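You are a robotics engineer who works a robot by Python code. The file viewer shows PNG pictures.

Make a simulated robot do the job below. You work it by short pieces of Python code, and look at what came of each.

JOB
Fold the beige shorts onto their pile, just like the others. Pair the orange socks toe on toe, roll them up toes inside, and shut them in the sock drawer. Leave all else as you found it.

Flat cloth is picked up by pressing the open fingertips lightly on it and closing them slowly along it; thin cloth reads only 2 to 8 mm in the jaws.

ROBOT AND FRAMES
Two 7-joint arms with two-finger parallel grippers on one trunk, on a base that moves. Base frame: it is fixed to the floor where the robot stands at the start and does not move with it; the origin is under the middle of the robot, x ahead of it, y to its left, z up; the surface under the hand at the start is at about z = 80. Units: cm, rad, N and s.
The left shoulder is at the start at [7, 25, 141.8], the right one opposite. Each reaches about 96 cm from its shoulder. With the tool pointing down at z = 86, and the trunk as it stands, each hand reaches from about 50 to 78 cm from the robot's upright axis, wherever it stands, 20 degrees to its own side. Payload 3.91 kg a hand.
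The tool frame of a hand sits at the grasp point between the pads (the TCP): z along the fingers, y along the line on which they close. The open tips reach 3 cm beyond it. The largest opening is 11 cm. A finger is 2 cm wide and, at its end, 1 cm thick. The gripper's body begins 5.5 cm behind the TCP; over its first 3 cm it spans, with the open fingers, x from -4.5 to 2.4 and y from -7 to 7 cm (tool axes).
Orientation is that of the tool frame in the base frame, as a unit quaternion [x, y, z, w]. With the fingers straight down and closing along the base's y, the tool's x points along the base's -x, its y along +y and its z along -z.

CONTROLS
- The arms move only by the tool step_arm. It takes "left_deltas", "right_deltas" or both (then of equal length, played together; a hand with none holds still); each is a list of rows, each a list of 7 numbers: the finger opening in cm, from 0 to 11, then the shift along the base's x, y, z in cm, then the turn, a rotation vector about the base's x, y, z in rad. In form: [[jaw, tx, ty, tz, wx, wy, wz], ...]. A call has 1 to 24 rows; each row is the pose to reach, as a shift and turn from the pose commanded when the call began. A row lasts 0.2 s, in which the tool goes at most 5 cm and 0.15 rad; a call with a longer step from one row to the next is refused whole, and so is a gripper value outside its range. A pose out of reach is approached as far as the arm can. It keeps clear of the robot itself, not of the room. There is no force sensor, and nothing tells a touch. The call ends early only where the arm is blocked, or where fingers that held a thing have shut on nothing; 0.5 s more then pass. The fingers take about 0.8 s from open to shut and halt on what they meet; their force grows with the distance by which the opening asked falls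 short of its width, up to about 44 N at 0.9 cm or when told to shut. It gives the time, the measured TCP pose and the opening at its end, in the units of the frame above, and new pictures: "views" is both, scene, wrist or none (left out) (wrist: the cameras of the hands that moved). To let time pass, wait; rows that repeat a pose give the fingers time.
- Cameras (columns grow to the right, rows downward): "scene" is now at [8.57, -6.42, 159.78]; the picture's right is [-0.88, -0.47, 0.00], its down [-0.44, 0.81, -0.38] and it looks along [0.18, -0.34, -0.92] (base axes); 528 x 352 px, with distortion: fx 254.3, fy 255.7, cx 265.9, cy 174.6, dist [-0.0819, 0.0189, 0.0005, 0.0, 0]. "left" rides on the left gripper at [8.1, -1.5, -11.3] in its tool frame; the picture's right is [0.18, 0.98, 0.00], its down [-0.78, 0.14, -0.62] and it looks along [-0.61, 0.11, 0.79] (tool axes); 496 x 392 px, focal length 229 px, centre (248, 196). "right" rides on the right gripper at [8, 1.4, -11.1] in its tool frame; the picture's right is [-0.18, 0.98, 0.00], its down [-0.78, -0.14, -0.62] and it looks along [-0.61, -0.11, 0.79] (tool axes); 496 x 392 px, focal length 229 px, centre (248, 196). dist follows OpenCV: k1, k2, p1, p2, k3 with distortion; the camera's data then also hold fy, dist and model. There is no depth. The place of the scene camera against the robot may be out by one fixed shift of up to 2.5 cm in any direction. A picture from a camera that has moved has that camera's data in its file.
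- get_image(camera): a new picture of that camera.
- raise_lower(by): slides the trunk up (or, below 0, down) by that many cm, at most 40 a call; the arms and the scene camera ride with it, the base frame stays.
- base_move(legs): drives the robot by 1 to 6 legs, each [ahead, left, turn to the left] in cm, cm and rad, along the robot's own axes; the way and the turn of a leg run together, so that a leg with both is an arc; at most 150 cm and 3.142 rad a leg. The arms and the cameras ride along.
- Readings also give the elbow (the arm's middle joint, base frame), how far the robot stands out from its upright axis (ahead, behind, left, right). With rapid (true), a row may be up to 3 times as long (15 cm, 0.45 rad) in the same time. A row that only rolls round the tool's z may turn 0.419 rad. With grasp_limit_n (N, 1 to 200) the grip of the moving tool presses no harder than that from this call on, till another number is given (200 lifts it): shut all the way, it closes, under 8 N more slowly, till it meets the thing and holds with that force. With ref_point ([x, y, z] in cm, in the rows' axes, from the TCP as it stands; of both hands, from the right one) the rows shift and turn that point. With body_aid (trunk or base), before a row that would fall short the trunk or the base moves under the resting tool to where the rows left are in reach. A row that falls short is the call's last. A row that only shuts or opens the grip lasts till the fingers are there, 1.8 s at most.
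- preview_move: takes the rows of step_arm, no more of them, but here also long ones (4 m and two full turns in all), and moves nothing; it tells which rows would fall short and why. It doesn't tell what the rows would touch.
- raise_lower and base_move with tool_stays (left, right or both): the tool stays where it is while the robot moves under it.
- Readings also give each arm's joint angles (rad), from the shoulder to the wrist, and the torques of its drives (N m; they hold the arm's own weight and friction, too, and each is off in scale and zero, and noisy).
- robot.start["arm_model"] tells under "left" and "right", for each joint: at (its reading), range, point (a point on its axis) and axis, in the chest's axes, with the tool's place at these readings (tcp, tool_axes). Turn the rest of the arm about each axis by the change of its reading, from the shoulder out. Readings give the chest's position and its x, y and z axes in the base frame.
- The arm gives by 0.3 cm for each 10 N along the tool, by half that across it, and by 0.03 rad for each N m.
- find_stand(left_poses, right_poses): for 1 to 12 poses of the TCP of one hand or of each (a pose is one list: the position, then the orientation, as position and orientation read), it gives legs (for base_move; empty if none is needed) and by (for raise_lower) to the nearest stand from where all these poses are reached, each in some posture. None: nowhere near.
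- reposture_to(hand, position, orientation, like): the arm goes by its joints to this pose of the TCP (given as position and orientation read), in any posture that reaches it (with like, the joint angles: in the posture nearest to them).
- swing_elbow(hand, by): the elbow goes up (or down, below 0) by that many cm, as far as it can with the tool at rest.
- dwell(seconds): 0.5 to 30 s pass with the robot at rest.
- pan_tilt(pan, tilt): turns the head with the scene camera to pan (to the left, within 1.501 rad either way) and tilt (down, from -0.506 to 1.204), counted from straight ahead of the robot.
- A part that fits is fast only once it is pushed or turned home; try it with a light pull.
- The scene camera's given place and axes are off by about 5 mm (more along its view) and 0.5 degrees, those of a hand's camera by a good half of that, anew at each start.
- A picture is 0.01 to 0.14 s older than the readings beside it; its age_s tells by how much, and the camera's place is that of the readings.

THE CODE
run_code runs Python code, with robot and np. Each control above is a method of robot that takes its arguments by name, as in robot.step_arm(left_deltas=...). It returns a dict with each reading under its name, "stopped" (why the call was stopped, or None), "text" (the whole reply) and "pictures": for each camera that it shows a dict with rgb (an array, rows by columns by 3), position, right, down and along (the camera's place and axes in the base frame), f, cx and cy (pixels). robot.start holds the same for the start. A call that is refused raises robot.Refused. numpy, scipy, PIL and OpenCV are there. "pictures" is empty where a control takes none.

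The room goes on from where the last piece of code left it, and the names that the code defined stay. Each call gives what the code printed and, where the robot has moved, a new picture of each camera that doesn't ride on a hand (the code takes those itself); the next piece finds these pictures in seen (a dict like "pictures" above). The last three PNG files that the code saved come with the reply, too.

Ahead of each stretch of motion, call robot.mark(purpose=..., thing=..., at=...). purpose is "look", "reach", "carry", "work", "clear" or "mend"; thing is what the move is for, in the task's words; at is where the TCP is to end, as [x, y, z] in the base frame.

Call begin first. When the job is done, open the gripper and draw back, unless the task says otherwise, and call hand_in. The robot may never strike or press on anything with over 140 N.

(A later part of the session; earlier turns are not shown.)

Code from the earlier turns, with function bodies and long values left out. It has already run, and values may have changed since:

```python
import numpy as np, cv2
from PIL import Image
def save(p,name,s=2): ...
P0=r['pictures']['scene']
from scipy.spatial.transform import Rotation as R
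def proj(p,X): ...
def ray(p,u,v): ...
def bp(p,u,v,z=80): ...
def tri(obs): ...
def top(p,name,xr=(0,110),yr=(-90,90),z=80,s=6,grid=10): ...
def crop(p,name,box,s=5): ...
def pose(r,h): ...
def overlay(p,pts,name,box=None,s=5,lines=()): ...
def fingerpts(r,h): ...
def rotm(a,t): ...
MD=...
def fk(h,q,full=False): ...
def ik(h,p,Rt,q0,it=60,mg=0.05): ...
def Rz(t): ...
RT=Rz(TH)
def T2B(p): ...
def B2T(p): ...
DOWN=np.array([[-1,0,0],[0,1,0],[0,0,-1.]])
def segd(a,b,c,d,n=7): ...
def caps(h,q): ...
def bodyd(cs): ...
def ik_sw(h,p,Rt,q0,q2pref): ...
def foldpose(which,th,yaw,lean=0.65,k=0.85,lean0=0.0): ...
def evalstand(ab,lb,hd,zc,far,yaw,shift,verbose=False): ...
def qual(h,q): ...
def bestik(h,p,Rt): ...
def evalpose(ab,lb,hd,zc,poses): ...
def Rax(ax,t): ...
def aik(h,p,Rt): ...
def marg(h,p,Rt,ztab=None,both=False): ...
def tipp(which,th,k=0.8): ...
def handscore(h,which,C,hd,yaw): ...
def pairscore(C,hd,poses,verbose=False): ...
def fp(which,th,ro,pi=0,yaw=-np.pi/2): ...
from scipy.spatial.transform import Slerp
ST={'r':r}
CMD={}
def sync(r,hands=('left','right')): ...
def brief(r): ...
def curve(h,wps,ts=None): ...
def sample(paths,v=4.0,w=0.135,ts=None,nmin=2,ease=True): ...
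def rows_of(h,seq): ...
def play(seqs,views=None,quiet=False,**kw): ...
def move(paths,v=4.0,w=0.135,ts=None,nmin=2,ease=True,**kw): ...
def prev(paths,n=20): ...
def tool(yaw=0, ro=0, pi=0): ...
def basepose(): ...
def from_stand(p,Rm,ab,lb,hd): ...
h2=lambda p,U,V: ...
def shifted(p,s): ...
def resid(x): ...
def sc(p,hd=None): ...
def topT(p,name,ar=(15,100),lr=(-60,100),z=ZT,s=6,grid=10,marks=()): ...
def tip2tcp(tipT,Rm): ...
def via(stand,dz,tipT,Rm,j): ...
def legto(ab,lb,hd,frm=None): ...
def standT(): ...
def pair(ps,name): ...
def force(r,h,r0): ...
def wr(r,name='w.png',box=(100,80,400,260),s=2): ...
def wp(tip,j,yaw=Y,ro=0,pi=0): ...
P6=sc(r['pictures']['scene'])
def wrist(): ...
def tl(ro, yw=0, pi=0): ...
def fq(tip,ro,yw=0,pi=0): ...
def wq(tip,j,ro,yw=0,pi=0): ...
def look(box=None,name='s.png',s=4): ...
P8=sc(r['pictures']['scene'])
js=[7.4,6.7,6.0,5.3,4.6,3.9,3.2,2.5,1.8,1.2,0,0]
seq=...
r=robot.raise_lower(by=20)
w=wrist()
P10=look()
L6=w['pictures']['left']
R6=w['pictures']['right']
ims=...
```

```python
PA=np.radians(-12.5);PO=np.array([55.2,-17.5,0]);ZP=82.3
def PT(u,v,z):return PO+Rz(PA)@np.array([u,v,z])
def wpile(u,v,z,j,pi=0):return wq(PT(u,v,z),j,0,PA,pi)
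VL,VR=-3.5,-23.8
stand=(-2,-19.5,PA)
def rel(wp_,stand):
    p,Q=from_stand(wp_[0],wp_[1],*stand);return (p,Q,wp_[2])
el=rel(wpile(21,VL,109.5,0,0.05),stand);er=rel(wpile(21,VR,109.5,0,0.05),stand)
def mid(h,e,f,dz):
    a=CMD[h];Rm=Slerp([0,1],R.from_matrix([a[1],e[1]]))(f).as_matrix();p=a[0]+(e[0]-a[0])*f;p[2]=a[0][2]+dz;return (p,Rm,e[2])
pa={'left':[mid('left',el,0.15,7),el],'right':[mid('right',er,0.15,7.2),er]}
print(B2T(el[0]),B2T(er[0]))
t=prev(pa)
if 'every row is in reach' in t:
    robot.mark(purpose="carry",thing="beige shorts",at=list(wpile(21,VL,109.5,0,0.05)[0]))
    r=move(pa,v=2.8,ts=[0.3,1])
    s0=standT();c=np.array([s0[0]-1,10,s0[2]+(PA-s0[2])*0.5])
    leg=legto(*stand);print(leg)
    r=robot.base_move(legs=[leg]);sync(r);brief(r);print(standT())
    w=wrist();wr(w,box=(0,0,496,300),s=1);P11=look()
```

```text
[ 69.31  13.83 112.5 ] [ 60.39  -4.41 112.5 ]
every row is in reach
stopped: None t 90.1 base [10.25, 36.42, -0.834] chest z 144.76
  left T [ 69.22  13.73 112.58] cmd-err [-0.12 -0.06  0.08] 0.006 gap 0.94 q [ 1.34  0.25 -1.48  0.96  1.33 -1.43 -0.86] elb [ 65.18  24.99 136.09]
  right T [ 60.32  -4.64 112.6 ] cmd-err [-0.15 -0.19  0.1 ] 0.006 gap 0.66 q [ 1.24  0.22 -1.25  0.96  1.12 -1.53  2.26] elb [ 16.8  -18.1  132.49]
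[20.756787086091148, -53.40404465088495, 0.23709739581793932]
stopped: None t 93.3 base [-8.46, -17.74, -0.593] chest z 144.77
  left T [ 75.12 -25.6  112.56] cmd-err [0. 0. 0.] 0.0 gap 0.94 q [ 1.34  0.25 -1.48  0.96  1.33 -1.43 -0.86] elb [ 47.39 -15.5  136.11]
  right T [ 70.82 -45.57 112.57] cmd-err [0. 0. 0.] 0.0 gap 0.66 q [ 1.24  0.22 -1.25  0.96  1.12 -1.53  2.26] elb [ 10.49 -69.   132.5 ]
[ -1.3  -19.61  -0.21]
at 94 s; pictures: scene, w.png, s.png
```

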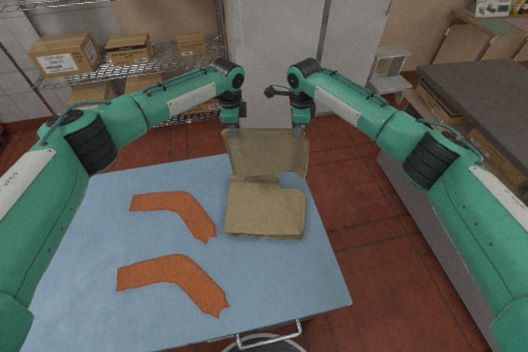

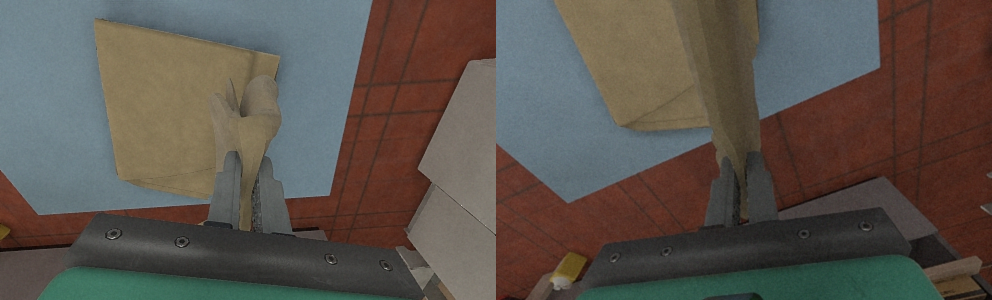

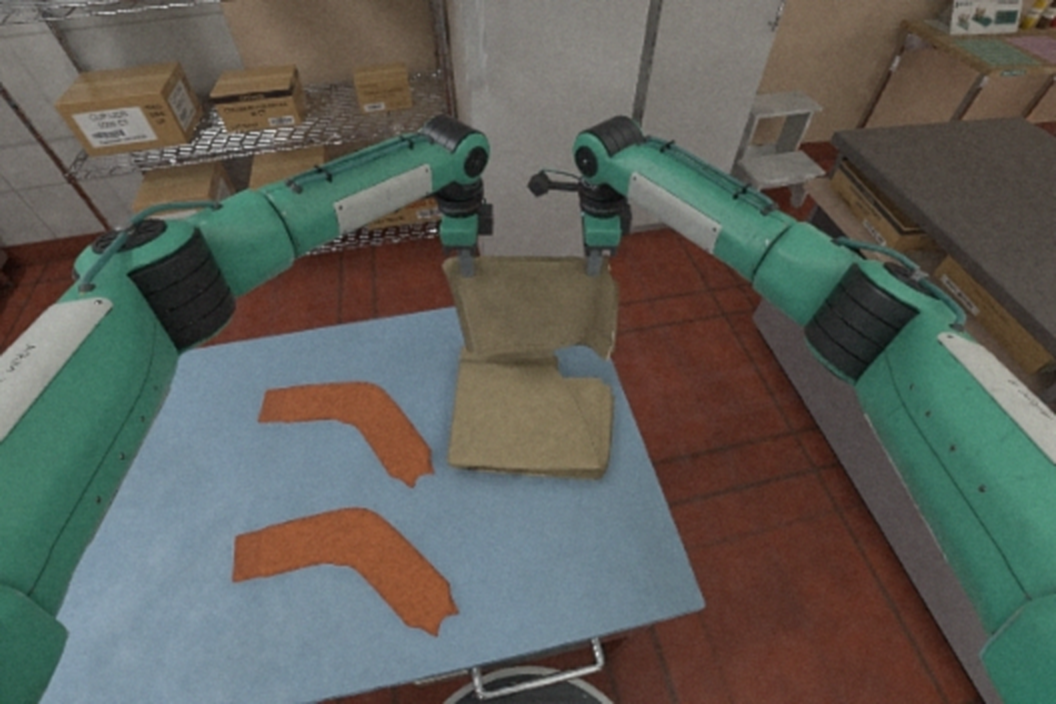

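```python
L7=w['pictures']['left'];R7=w['pictures']['right']
def toP(X):return Rz(-PA)@(B2T(X)-PO)
for nm,uv in(('NL',(95,18)),('FL',(279,56)),('NR',(118,176))):print(nm,toP(bp(L7,*uv,ZP)))
print('NL',toP(tri([(L7,95,18),h2(P11,448,463)])[0]),'NR',toP(tri([(L7,118,176),h2(P11,598,471),(R7,617-496,123)])[0]))
for h in MD:print(h,toP(CMD[h][0]+3*CMD[h][1][:,2]))
crop(P11,'c0.png',(210,115,325,250),8)
crop(L7,'c1.png',(80,0,320,240),4)
crop(R7,'c2.png',(50,0,290,240),4)
```

```text
NL [ 0.16  0.89 82.3 ]
FL [26.8   1.04 82.3 ]
NR [ -0.81 -25.79  82.3 ]
NL [ 0.39  0.56 82.55] NR [ -0.84 -26.33  81.99]
left [ 21.34  -3.58 109.56]
right [ 21.49 -24.01 109.57]
at 94 s; pictures: c0.png, c1.png, c2.png
```

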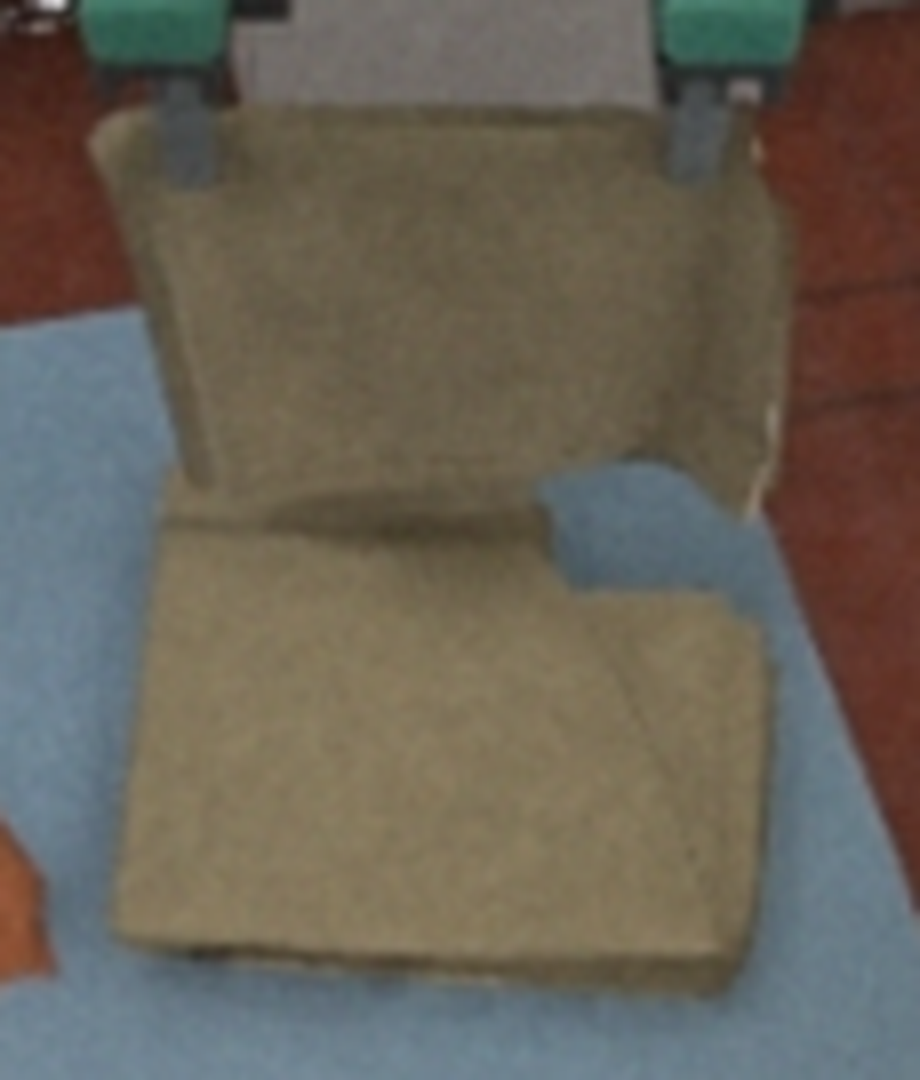

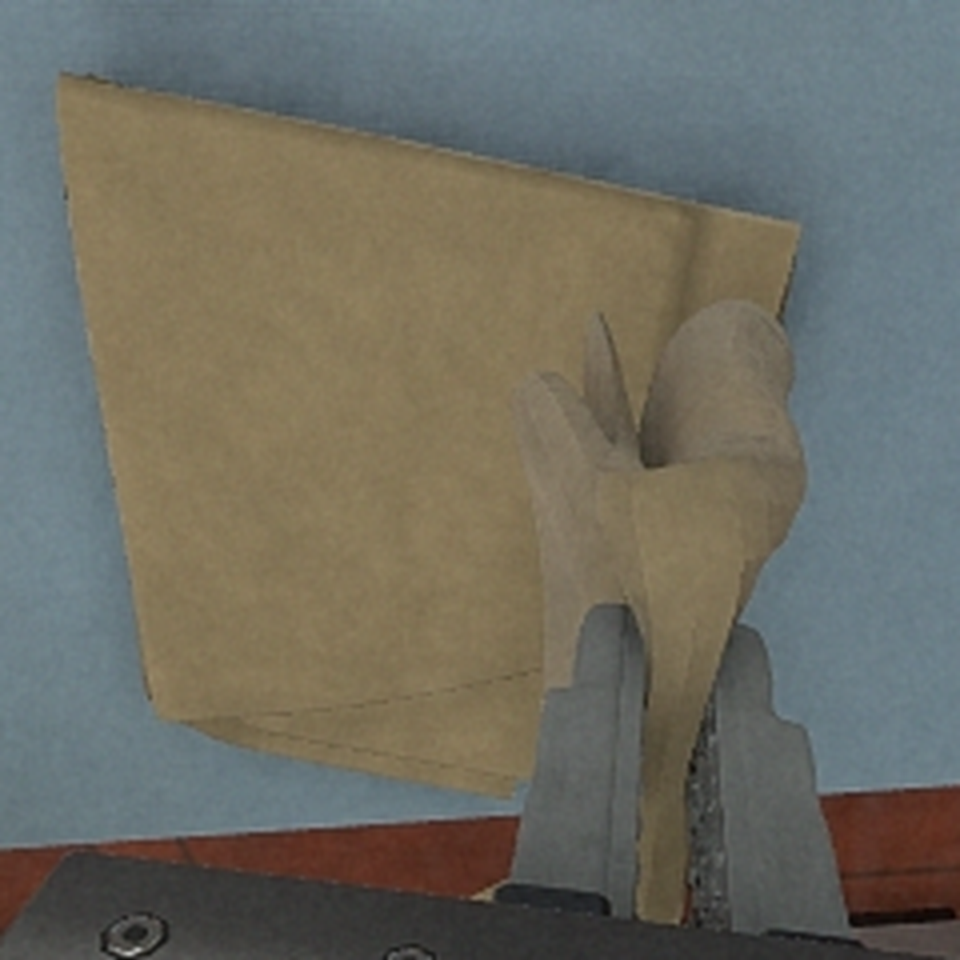

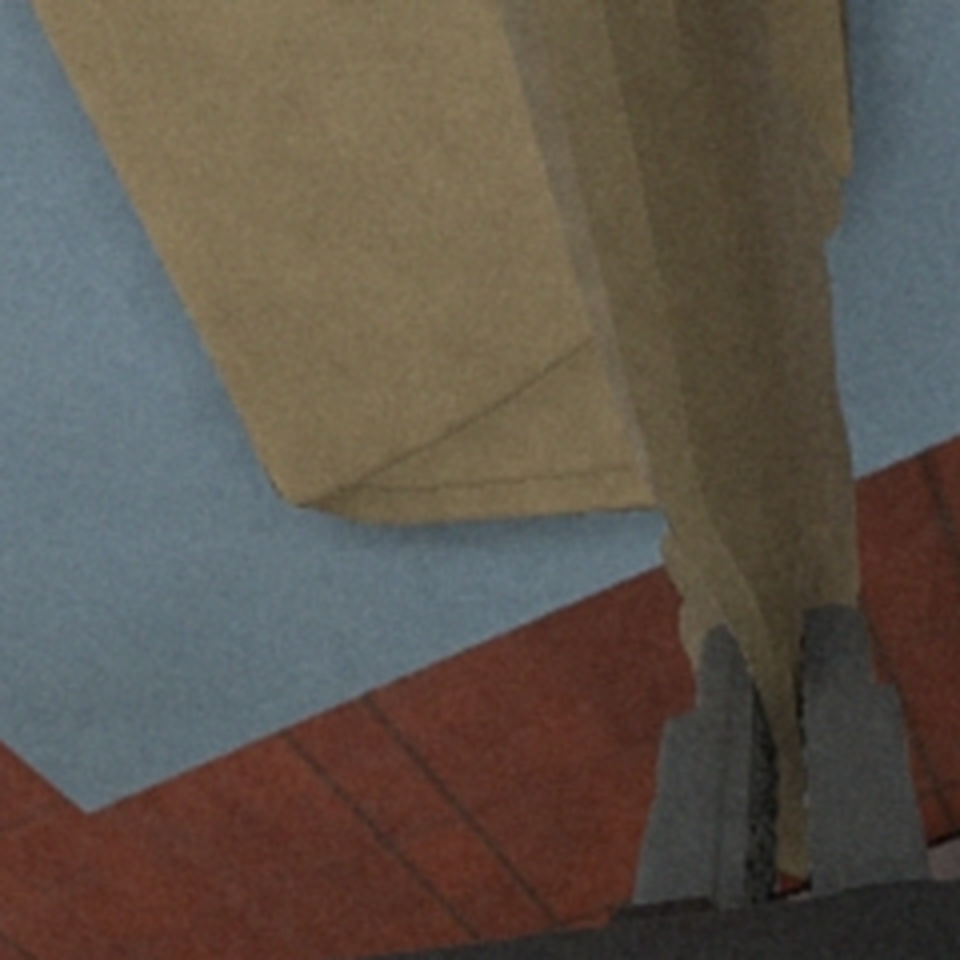

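```python
VL,VR=-3.2,-23.6
def both(us):return {'left':[wpile(u,VL,z,0,p) for u,z,p in us],'right':[wpile(u-0.3,VR,z,0,p) for u,z,p in us]}
pa=both([(25,107,0.14),(25,103.5,0.15),(22,100,0.12),(16,97.3,0.15)])
t=prev(pa)
if 'every row is in reach' in t:
    robot.mark(purpose="work",thing="beige shorts",at=list(pa['left'][-1][0]))
    r=move(pa,v=1.5,views='wrist');wr(r,box=(60,0,400,260),s=2);P12=look((195,125,335,255),s=7)
```

```text
every row is in reach
stopped: None t 100.1 base [-8.45, -17.7, -0.593] chest z 144.78
  left T [ 69.6  -23.71 100.34] cmd-err [0.02 0.3  0.07] 0.003 gap 0.94 q [ 1.16  0.34 -1.55  1.16  1.14 -1.21 -0.68] elb [ 46.91 -10.71 129.61]
  right T [ 64.92 -43.57 100.34] cmd-err [0.04 0.27 0.07] 0.004 gap 0.66 q [ 1.04  0.3  -1.33  1.16  0.96 -1.33  2.43] elb [  5.5  -69.39 125.6 ]
at 100 s; pictures: scene, w.png, s.png
```

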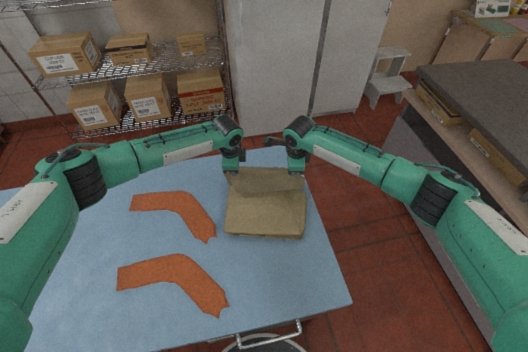

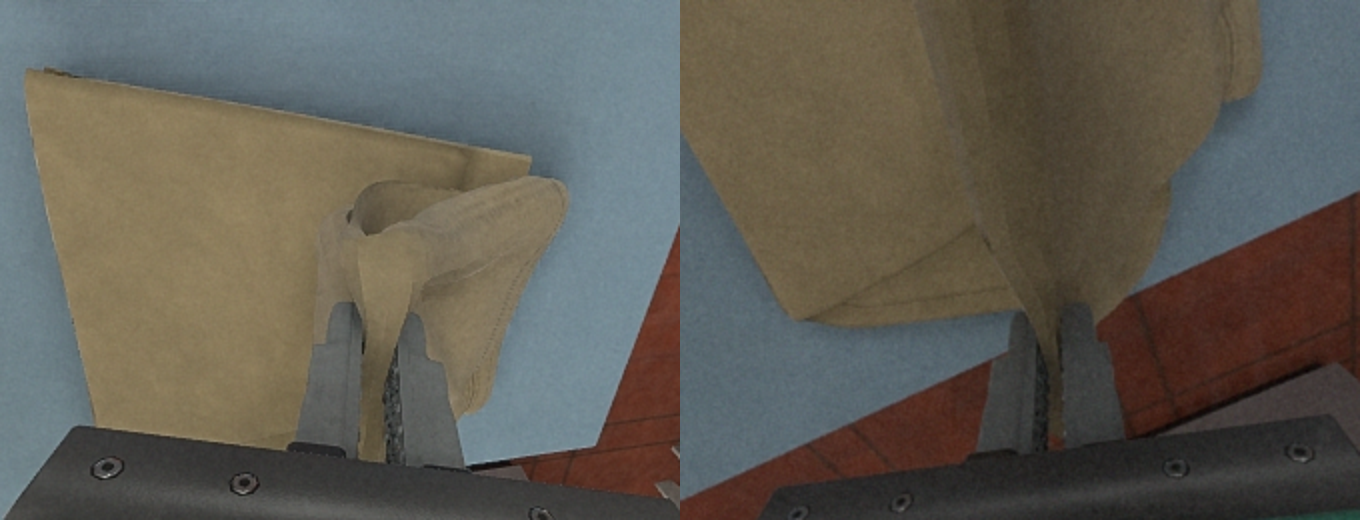

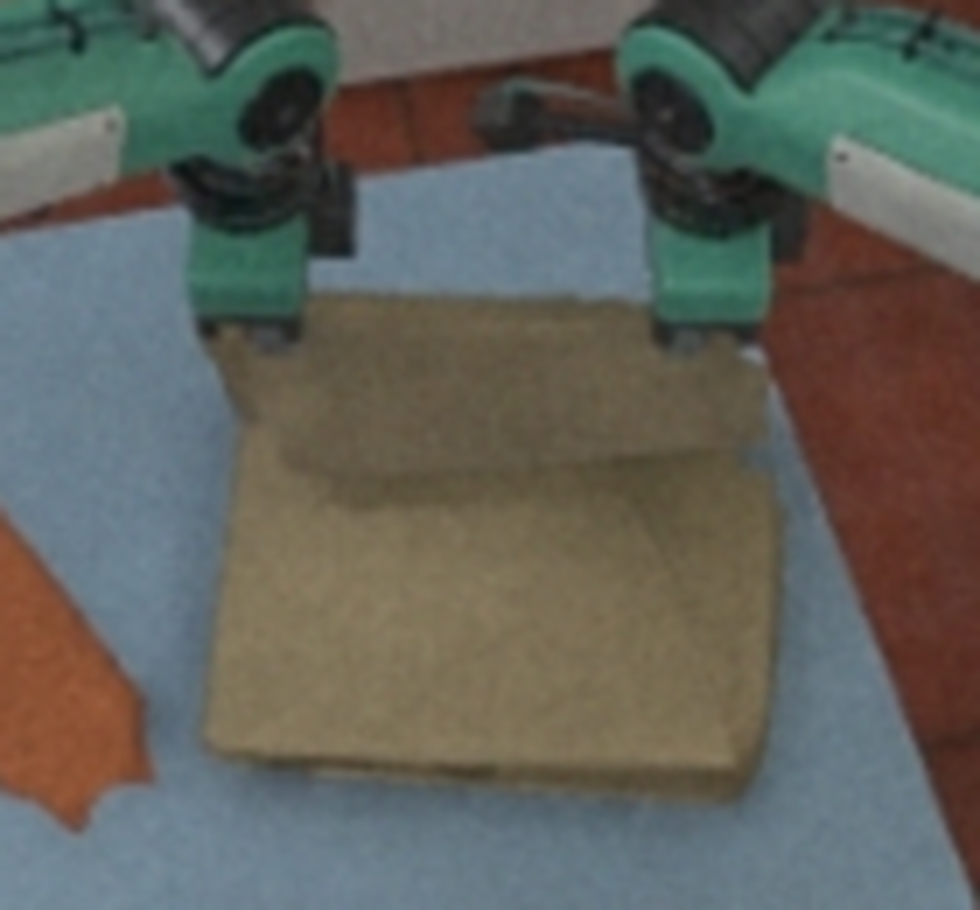

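```python
pa=both([(10,93,0.4),(6,88.3,0.72),(3.8,85.2,0.95)])
t=prev(pa)
if 'every row is in reach' in t:
    robot.mark(purpose="work",thing="beige shorts",at=list(pa['left'][-1][0]))
    r=move(pa,v=1.8,w=0.1,views='wrist');wr(r,box=(60,0,440,260),s=2);P12=look((195,145,335,275),s=7)
```

```text
every row is in reach
stopped: None t 104.2 base [-8.44, -17.7, -0.593] chest z 144.83
  left T [ 55.69 -20.63  87.03] cmd-err [-0.03  0.32  0.08] 0.006 gap 0.82 q [ 0.74  0.47 -1.75  1.51 -0.33 -1.09  0.32] elb [ 40.49  -0.71 117.6 ]
  right T [ 50.94 -40.52  87.01] cmd-err [-0.08  0.3   0.06] 0.004 gap 0.66 q [ 0.31  0.38 -1.12  1.5  -0.52 -0.96  3.01] elb [-13.68 -60.22 109.21]
at 104 s; pictures: scene, w.png, s.png
```

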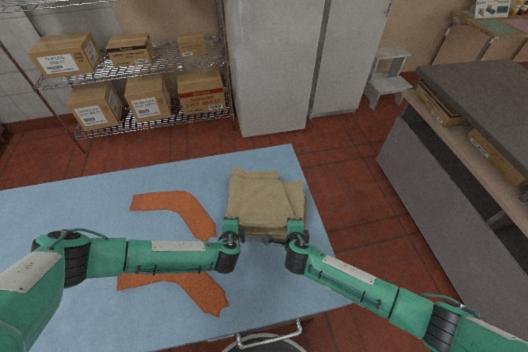

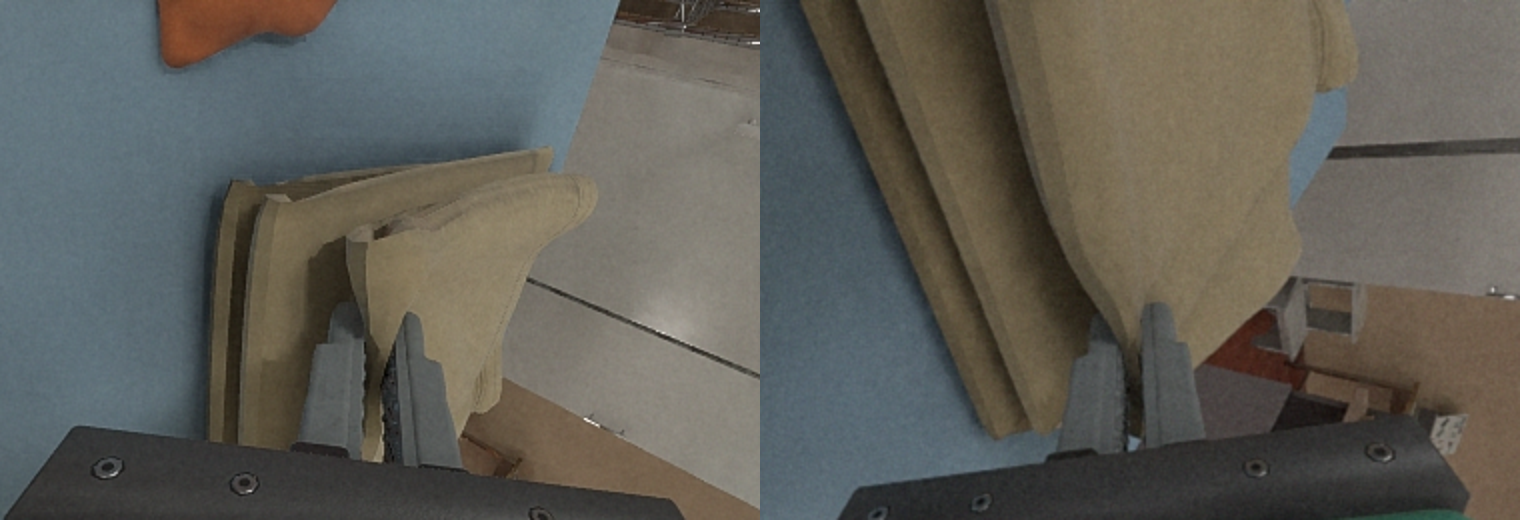

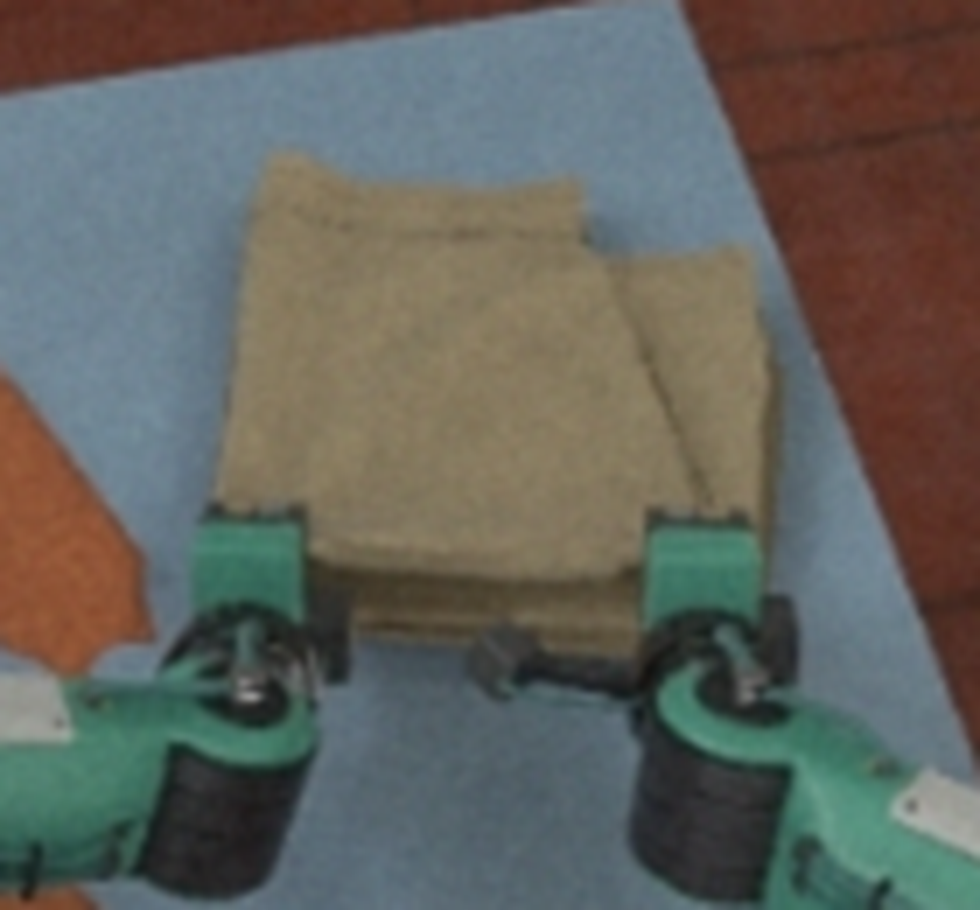

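```python
def both2(us):return {'left':[wpile(u,VL,z,j,p) for u,z,p,j in us],'right':[wpile(u-0.3,VR,z,j,p) for u,z,p,j in us]}
robot.mark(purpose="carry",thing="beige shorts",at=list(wpile(3.1,VL,85,0,0.92)[0]))
pa=both2([(3.1,85,0.92,0),(3.1,85.2,0.92,3.6),(3.1,85.2,0.92,3.6)])
play({h:pa[h] for h in pa},quiet=True)
pa=both2([(-3,85.8,0.85,3.8),(-8,95,0.4,5.5)])
t=prev(pa)
if 'every row is in reach' in t:
    robot.mark(purpose="clear",thing="beige shorts",at=list(pa['left'][-1][0]))
    r=move(pa,v=2.5,ts=[0.45,1],views='wrist');wr(r,box=(60,0,496,300),s=1);P12=look((195,145,335,275),s=7)
    pair([(P8,dict(ar=(42,88),lr=(-55,-10),z=82.3,s=10,grid=5)),(P12,dict(ar=(42,88),lr=(-55,-10),z=85,s=10,grid=5))],'t0.png')
```

```text
every row is in reach
stopped: None t 109.0 base [-8.45, -17.7, -0.593] chest z 144.78
  left T [ 45.48 -18.33  97.86] cmd-err [0.04 0.31 0.1 ] 0.004 gap 5.38 q [ 0.9   0.63 -1.67  2.01  0.44 -1.35 -0.02] elb [ 44.99   3.01 123.7 ]
  right T [ 40.77 -38.05  97.85] cmd-err [0.09 0.44 0.09] 0.001 gap 5.34 q [ 0.12  0.3  -0.75  2.    0.02 -1.59  2.37] elb [-17.6 -54.4 106.7]
at 109 s; pictures: scene, s.png, tmp.png, t0.png
```

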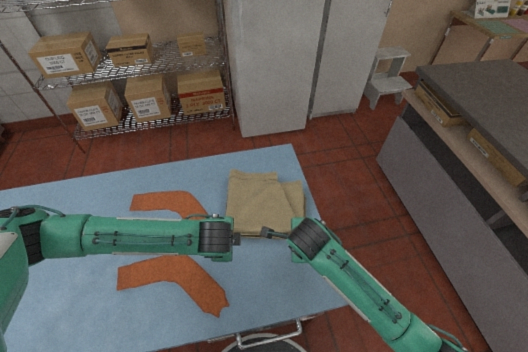

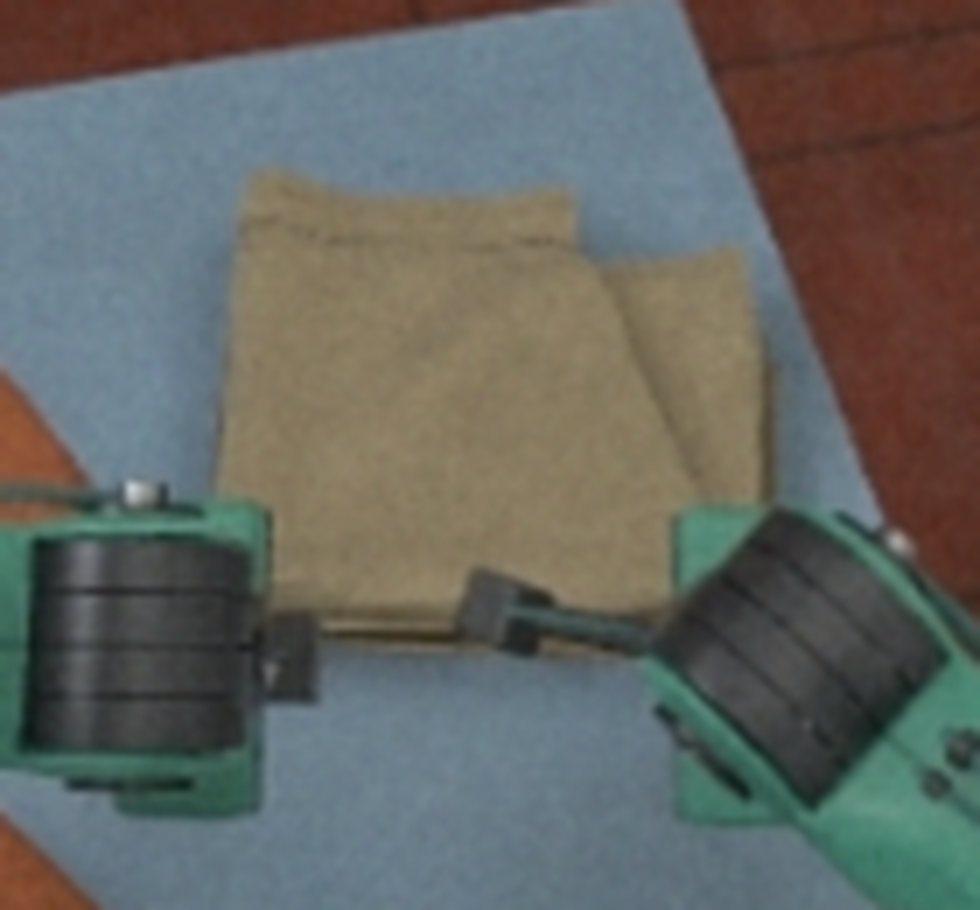

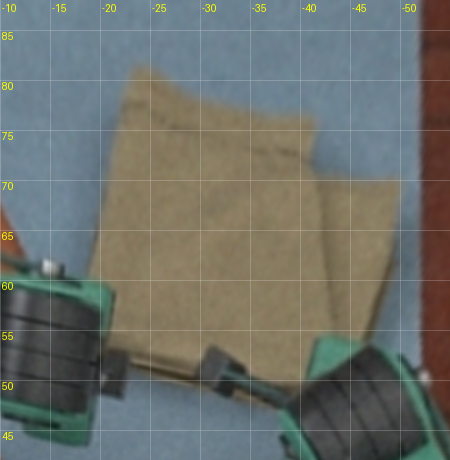

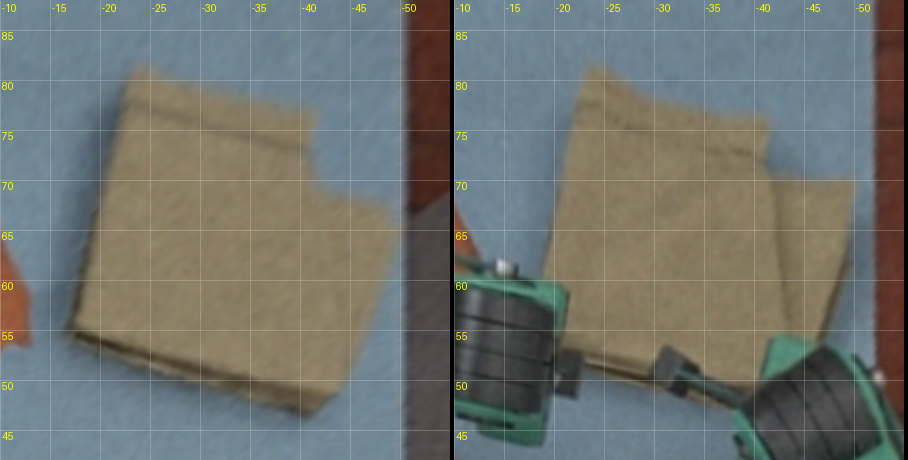

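```python
from scipy import ndimage as ndi
AR=(22,88);LR=(-22,26);S=12
def omask(im):
    f=im.astype(float);return ((f[...,0]-f[...,2])/(f.sum(-1)+1)>0.14)&((f[...,0]-f[...,1])/(f.sum(-1)+1)>0.12)
def sockpts(p,z=80.6):
    im=topT(p,None,ar=AR,lr=LR,z=z,s=S);m=omask(im);m[-24:]=0;lab,n=ndi.label(m);out=[]
    for i in range(1,n+1):
        ii,jj=np.nonzero(lab==i)
        if len(ii)>100*S*S:out.append(np.c_[AR[1]-ii/S,LR[1]-jj/S])
    return out
for p in(P11,P8):
    for q in sockpts(p):
        c=q.mean(0);e,v=np.linalg.eigh(np.cov(q.T));print(len(q)/S/S,c,np.degrees(np.arctan2(v[0,1],v[1,1]))%180,np.sqrt(e))
pair([(P11,dict(ar=AR,lr=LR,z=80.6,s=12,grid=5)),(P8,dict(ar=AR,lr=LR,z=80.6,s=12,grid=5))],'t0.png')
crop(P11,'c0.png',(195,300,335,352),8)
```

```text
328.625 [69.97  0.02] 35.451838195197475 [ 3.5  10.46]
336.4375 [43.23  1.11] 25.32302060071281 [ 3.55 10.48]
316.23611111111114 [69.45  0.21] 35.72685859677859 [ 3.42 10.35]
319.59027777777777 [42.78  0.94] 27.163347355769282 [ 3.38 10.17]
at 109 s; pictures: tmp.png, t0.png, c0.png
```

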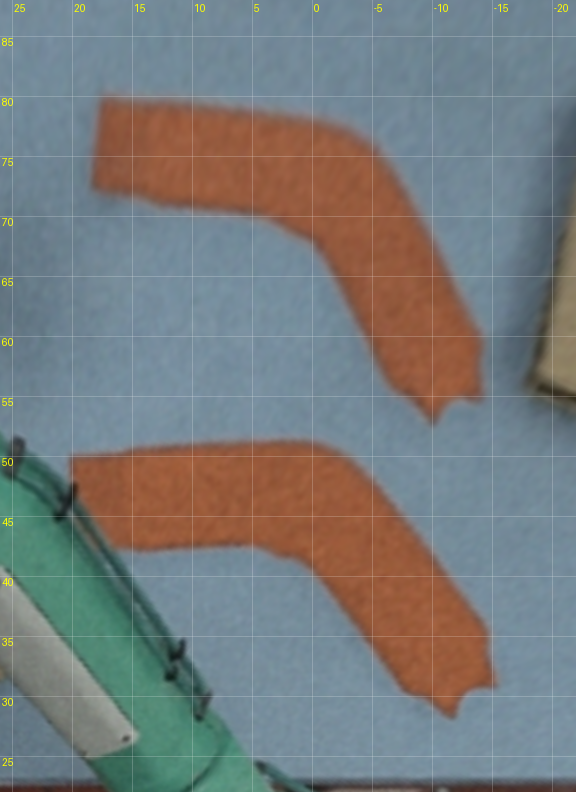

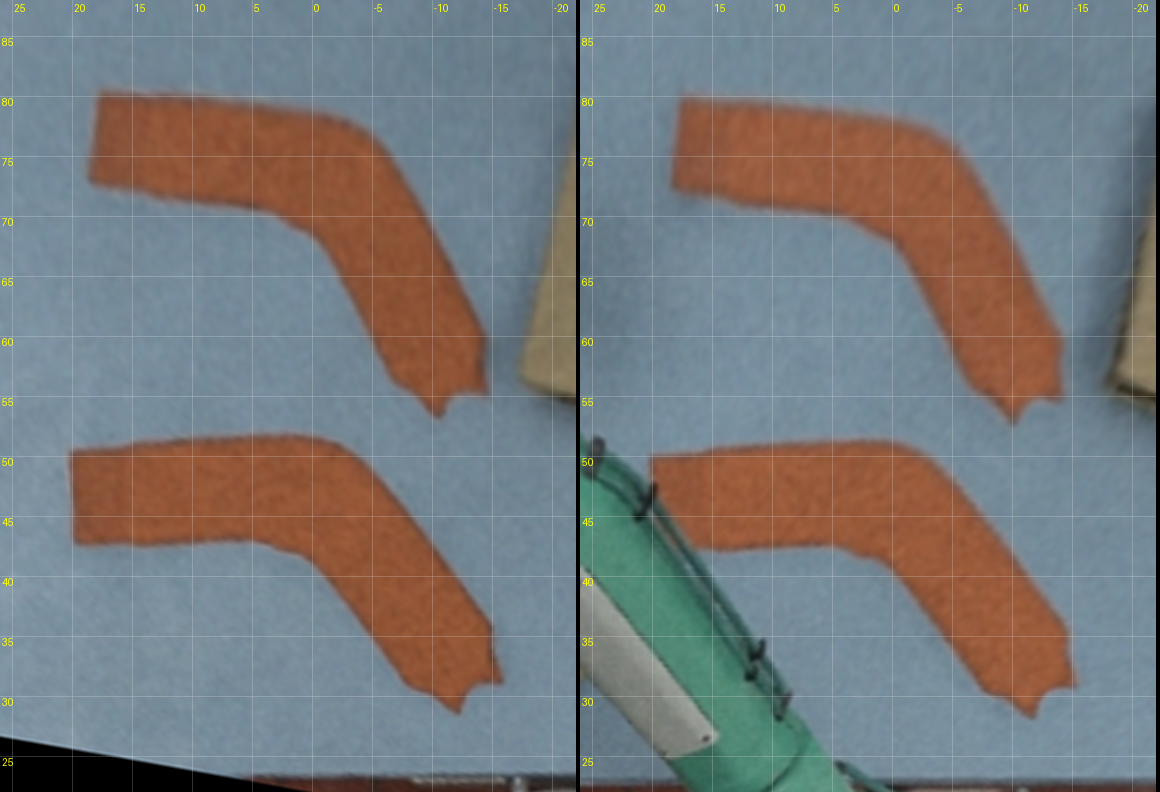

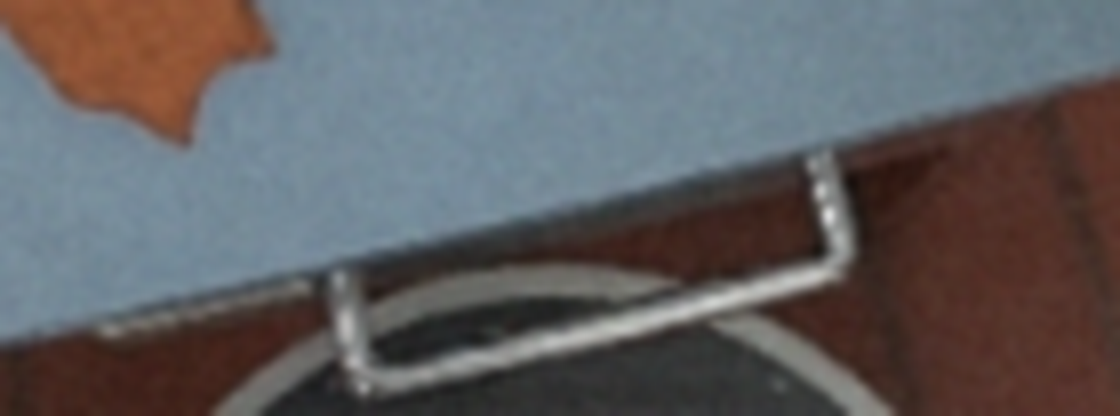

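```python
def wy(tip,j,yaw,ro=0,pi=0):
    Rm=RT@Rz(yaw)@rotm([0,1,0],-pi)@rotm([1,0,0],ro)@DOWN;return (tip2tcp(tip,Rm),Rm,j)
gL=np.array([75.6,9.5]);yL=np.radians(-97.3);gR=np.array([62.5,-8.3]);yR=np.radians(27.7)
robot.mark(purpose="reach",thing="orange socks",at=list(wy([*gL,85],4.5,yL)[0]))
r=robot.base_move(legs=[legto(-3,0,-0.2)]);sync(r);brief(r);print(standT())
pa={'left':[wy([*gL,96],4.5,yL)],'right':[wy([55,-14,99],5,-0.6,0,0.15),wy([*gR,96],4.5,yR)]}
t=prev(pa)
if 'every row is in reach' in t:
    r=move(pa,v=4,w=0.14)
    r=robot.raise_lower(by=-11);sync(r);brief(r)
    w=wrist();L8=w['pictures']['left'];R8=w['pictures']['right'];P13=look()
    fl=[B2T(x) for x in fingerpts(r,'left')];fr=[B2T(x) for x in fingerpts(r,'right')]
    pair([(L8,dict(ar=(64,88),lr=(-2,22),z=80.7,s=20,grid=2,marks=fl)),(R8,dict(ar=(50,74),lr=(-20,4),z=80.7,s=20,grid=2,marks=fr))],'t0.png')
```

```text
stopped: None t 111.2 base [-3.03, 0.78, -0.578] chest z 144.77
  left T [43.72  1.68 97.83] cmd-err [0. 0. 0.] 0.0 gap 5.38 q [ 0.89  0.63 -1.67  2.01  0.44 -1.35 -0.02] elb [ 50.21  22.39 123.69]
  right T [ 39.29 -18.15  97.89] cmd-err [0. 0. 0.] 0.0 gap 5.34 q [ 0.12  0.3  -0.75  2.    0.02 -1.59  2.37] elb [-11.48 -36.   106.7 ]
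[-3.1 -0.4 -0.2]
every row is in reach
stopped: None t 115.9 base [-3.03, 0.76, -0.578] chest z 144.82
  left T [75.64  9.51 98.95] cmd-err [ 0.04 -0.   -0.05] 0.002 gap 4.49 q [ 1.15  0.37 -1.44  0.77  1.31 -1.27 -1.08] elb [ 52.4   9.6 129.6]
  right T [62.46 -8.29 98.99] cmd-err [-0.03  0.02 -0.01] 0.005 gap 4.45 q [ 0.95 -0.04 -1.13  0.92  0.81 -1.5   0.16] elb [ 18.61 -38.81 122.2 ]
stopped: None t 117.8 base [-3.03, 0.76, -0.578] chest z 133.76
  left T [75.61  9.53 88.02] cmd-err [0. 0. 0.] 0.0 gap 4.49 q [ 1.16  0.37 -1.47  0.77  1.33 -1.26 -1.08] elb [ 52.61   9.5  118.9 ]
  right T [62.39 -8.27 88.07] cmd-err [0. 0. 0.] 0.0 gap 4.45 q [ 0.95 -0.04 -1.15  0.92  0.83 -1.5   0.16] elb [ 18.61 -39.09 111.3 ]
at 118 s; pictures: scene, s.png, tmp.png, t0.png
```

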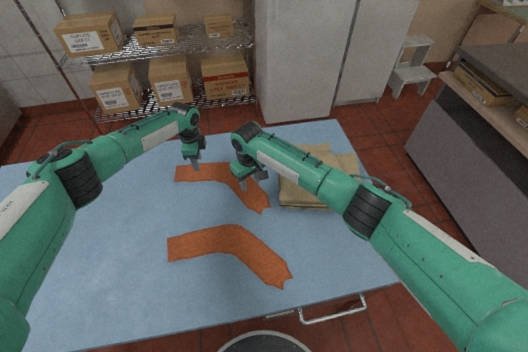

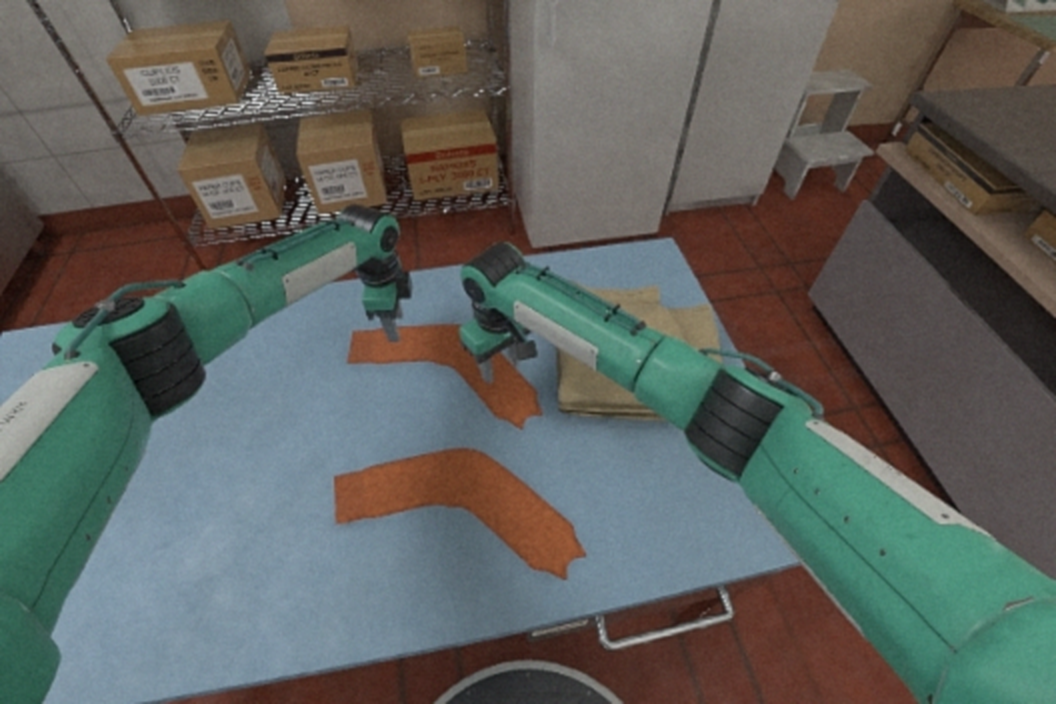

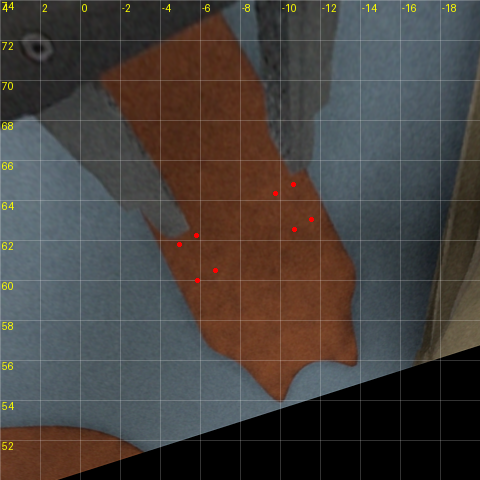

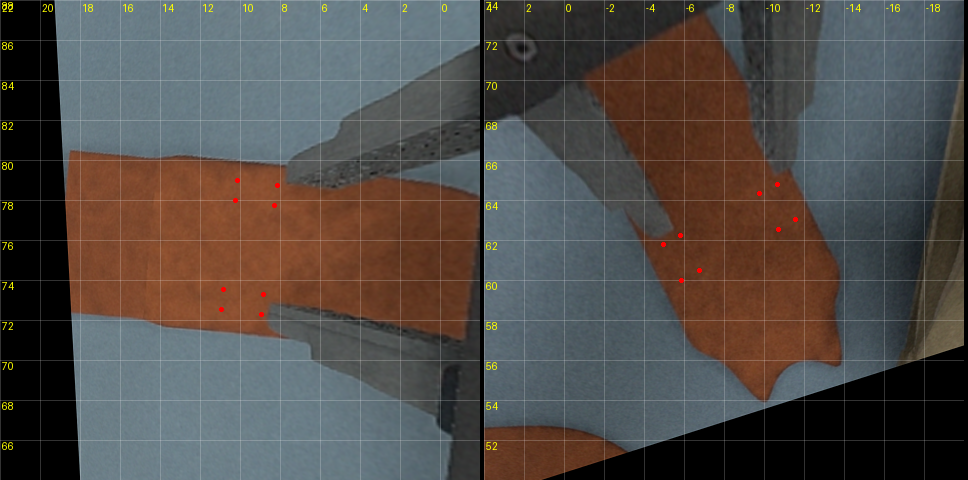

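```python
r0=ST['r']
robot.mark(purpose="reach",thing="orange socks",at=list(wy([*gL,80.2],4.5,yL)[0]))
r=move({'left':[wy([*gL,82],4.5,yL),wy([*gL,80.2],4.5,yL)],'right':[wy([*gR,82],4.5,yR),wy([*gR,80.05],4.5,yR)]},v=1.5)
e={h:pose(r,h)[0][2]-CMD[h][0][2] for h in MD};print(e,[force(r,h,r0)[0] for h in MD])
if all(0.15<e[h]<0.7 for h in MD):
    js=[3.9,3.3,2.7,2.1,1.5,0,0]
    r=play({h:[(CMD[h][0],CMD[h][1],j) for j in js] for h in MD},views='wrist');wr(r,box=(60,40,440,260),s=2)
```

```text
stopped: None t 119.1 base [-3.03, 0.76, -0.578] chest z 133.8
  left T [75.64  9.48 83.5 ] cmd-err [ 0.02 -0.03  0.3 ] 0.002 gap 4.49 q [ 1.11  0.28 -1.45  0.59  1.32 -1.19 -1.17] elb [ 50.79   6.8  116.71]
  right T [62.52 -8.27 83.32] cmd-err [0.03 0.02 0.27] 0.004 gap 4.45 q [ 0.92 -0.09 -1.16  0.76  0.8  -1.39  0.11] elb [ 19.08 -36.8  110.48]
{'left': np.float64(0.29999999999999716), 'right': np.float64(0.2699999999999818)} [array([0.26, 0.62, 7.27]), array([1.44, 0.  , 5.6 ])]
stopped: None t 121.8 base [-3.03, 0.76, -0.578] chest z 133.77
  left T [75.68  9.44 83.52] cmd-err [ 0.05 -0.08  0.32] 0.005 gap 0.35 q [ 1.11  0.28 -1.45  0.6   1.32 -1.19 -1.17] elb [ 50.81   6.89 116.6 ]
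  right T [62.56 -8.26 83.33] cmd-err [0.07 0.02 0.28] 0.004 gap 0.31 q [ 0.92 -0.09 -1.16  0.77  0.8  -1.39  0.11] elb [ 19.   -36.79 110.49]
at 122 s; pictures: scene, w.png
```

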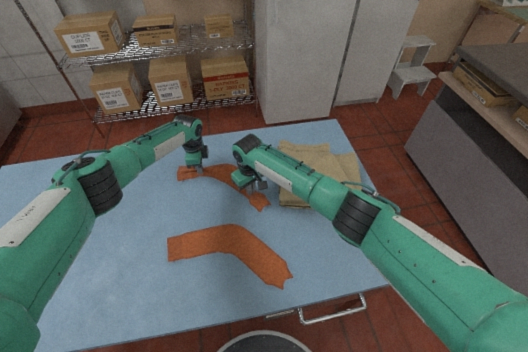

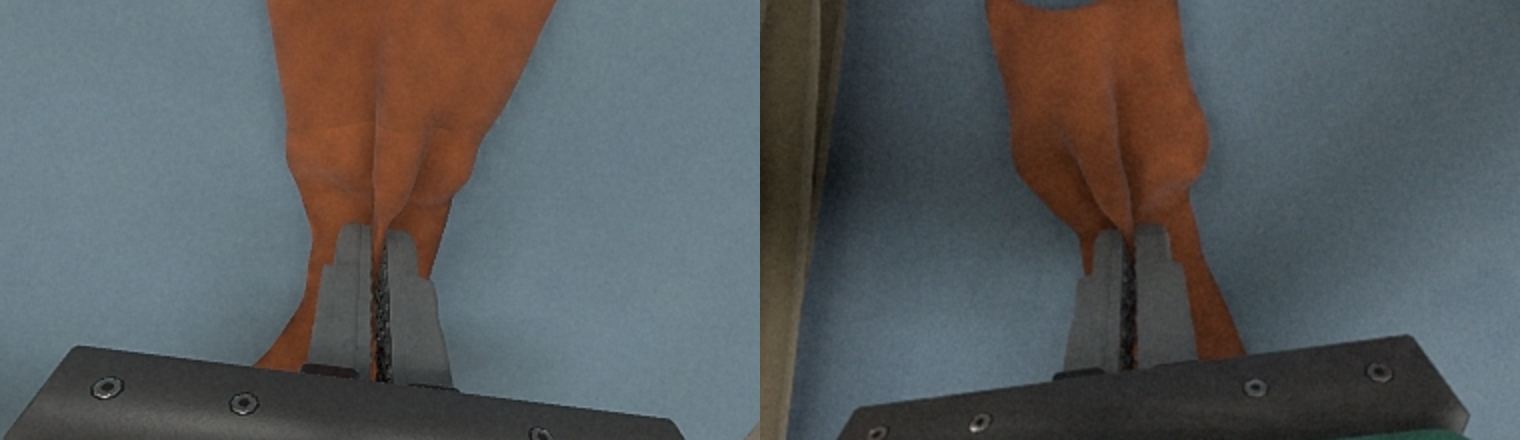

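```python
def xf(g,f=1.0):
    c0=np.array([69.97,0.02]);c1=np.array([43.23,1.11]);a=np.radians(10.1)*f
    return c0+(c1-c0)*f+Rz(a)[:2,:2]@(g-c0),a
def sp(f,z,j=0):
    (a,da),(b,_)=xf(gL,f),xf(gR,f);return wy([*a,z],j,yL+da),wy([*b,z],j,yR+da)
pts=[sp(0.05,85),sp(0.4,90),sp(1.0,89)]
pa={'left':[p[0] for p in pts],'right':[p[1] for p in pts]}
t=prev(pa)
if 'every row is in reach' in t:
    robot.mark(purpose="carry",thing="orange socks",at=list(pa['right'][-1][0]))
    r=move(pa,v=2.2,views='wrist');wr(r,box=(0,0,496,300),s=1);P14=look((130,170,330,310),s=5)
```

```text
every row is in reach
stopped: None t 126.0 base [-3.03, 0.76, -0.578] chest z 133.7
  left T [47.09 11.43 91.94] cmd-err [-0.02  0.01 -0.06] 0.009 gap 0.35 q [ 1.03  0.85 -1.54  1.98  1.09 -1.36 -0.17] elb [ 52.1   29.29 119.39]
  right T [37.33 -8.38 91.96] cmd-err [ 0.    0.01 -0.04] 0.004 gap 0.31 q [ 0.69  0.31 -1.25  1.91  0.77 -1.79  0.51] elb [  4.6  -46.3  104.39]
at 126 s; pictures: scene, w.png, s.png
```

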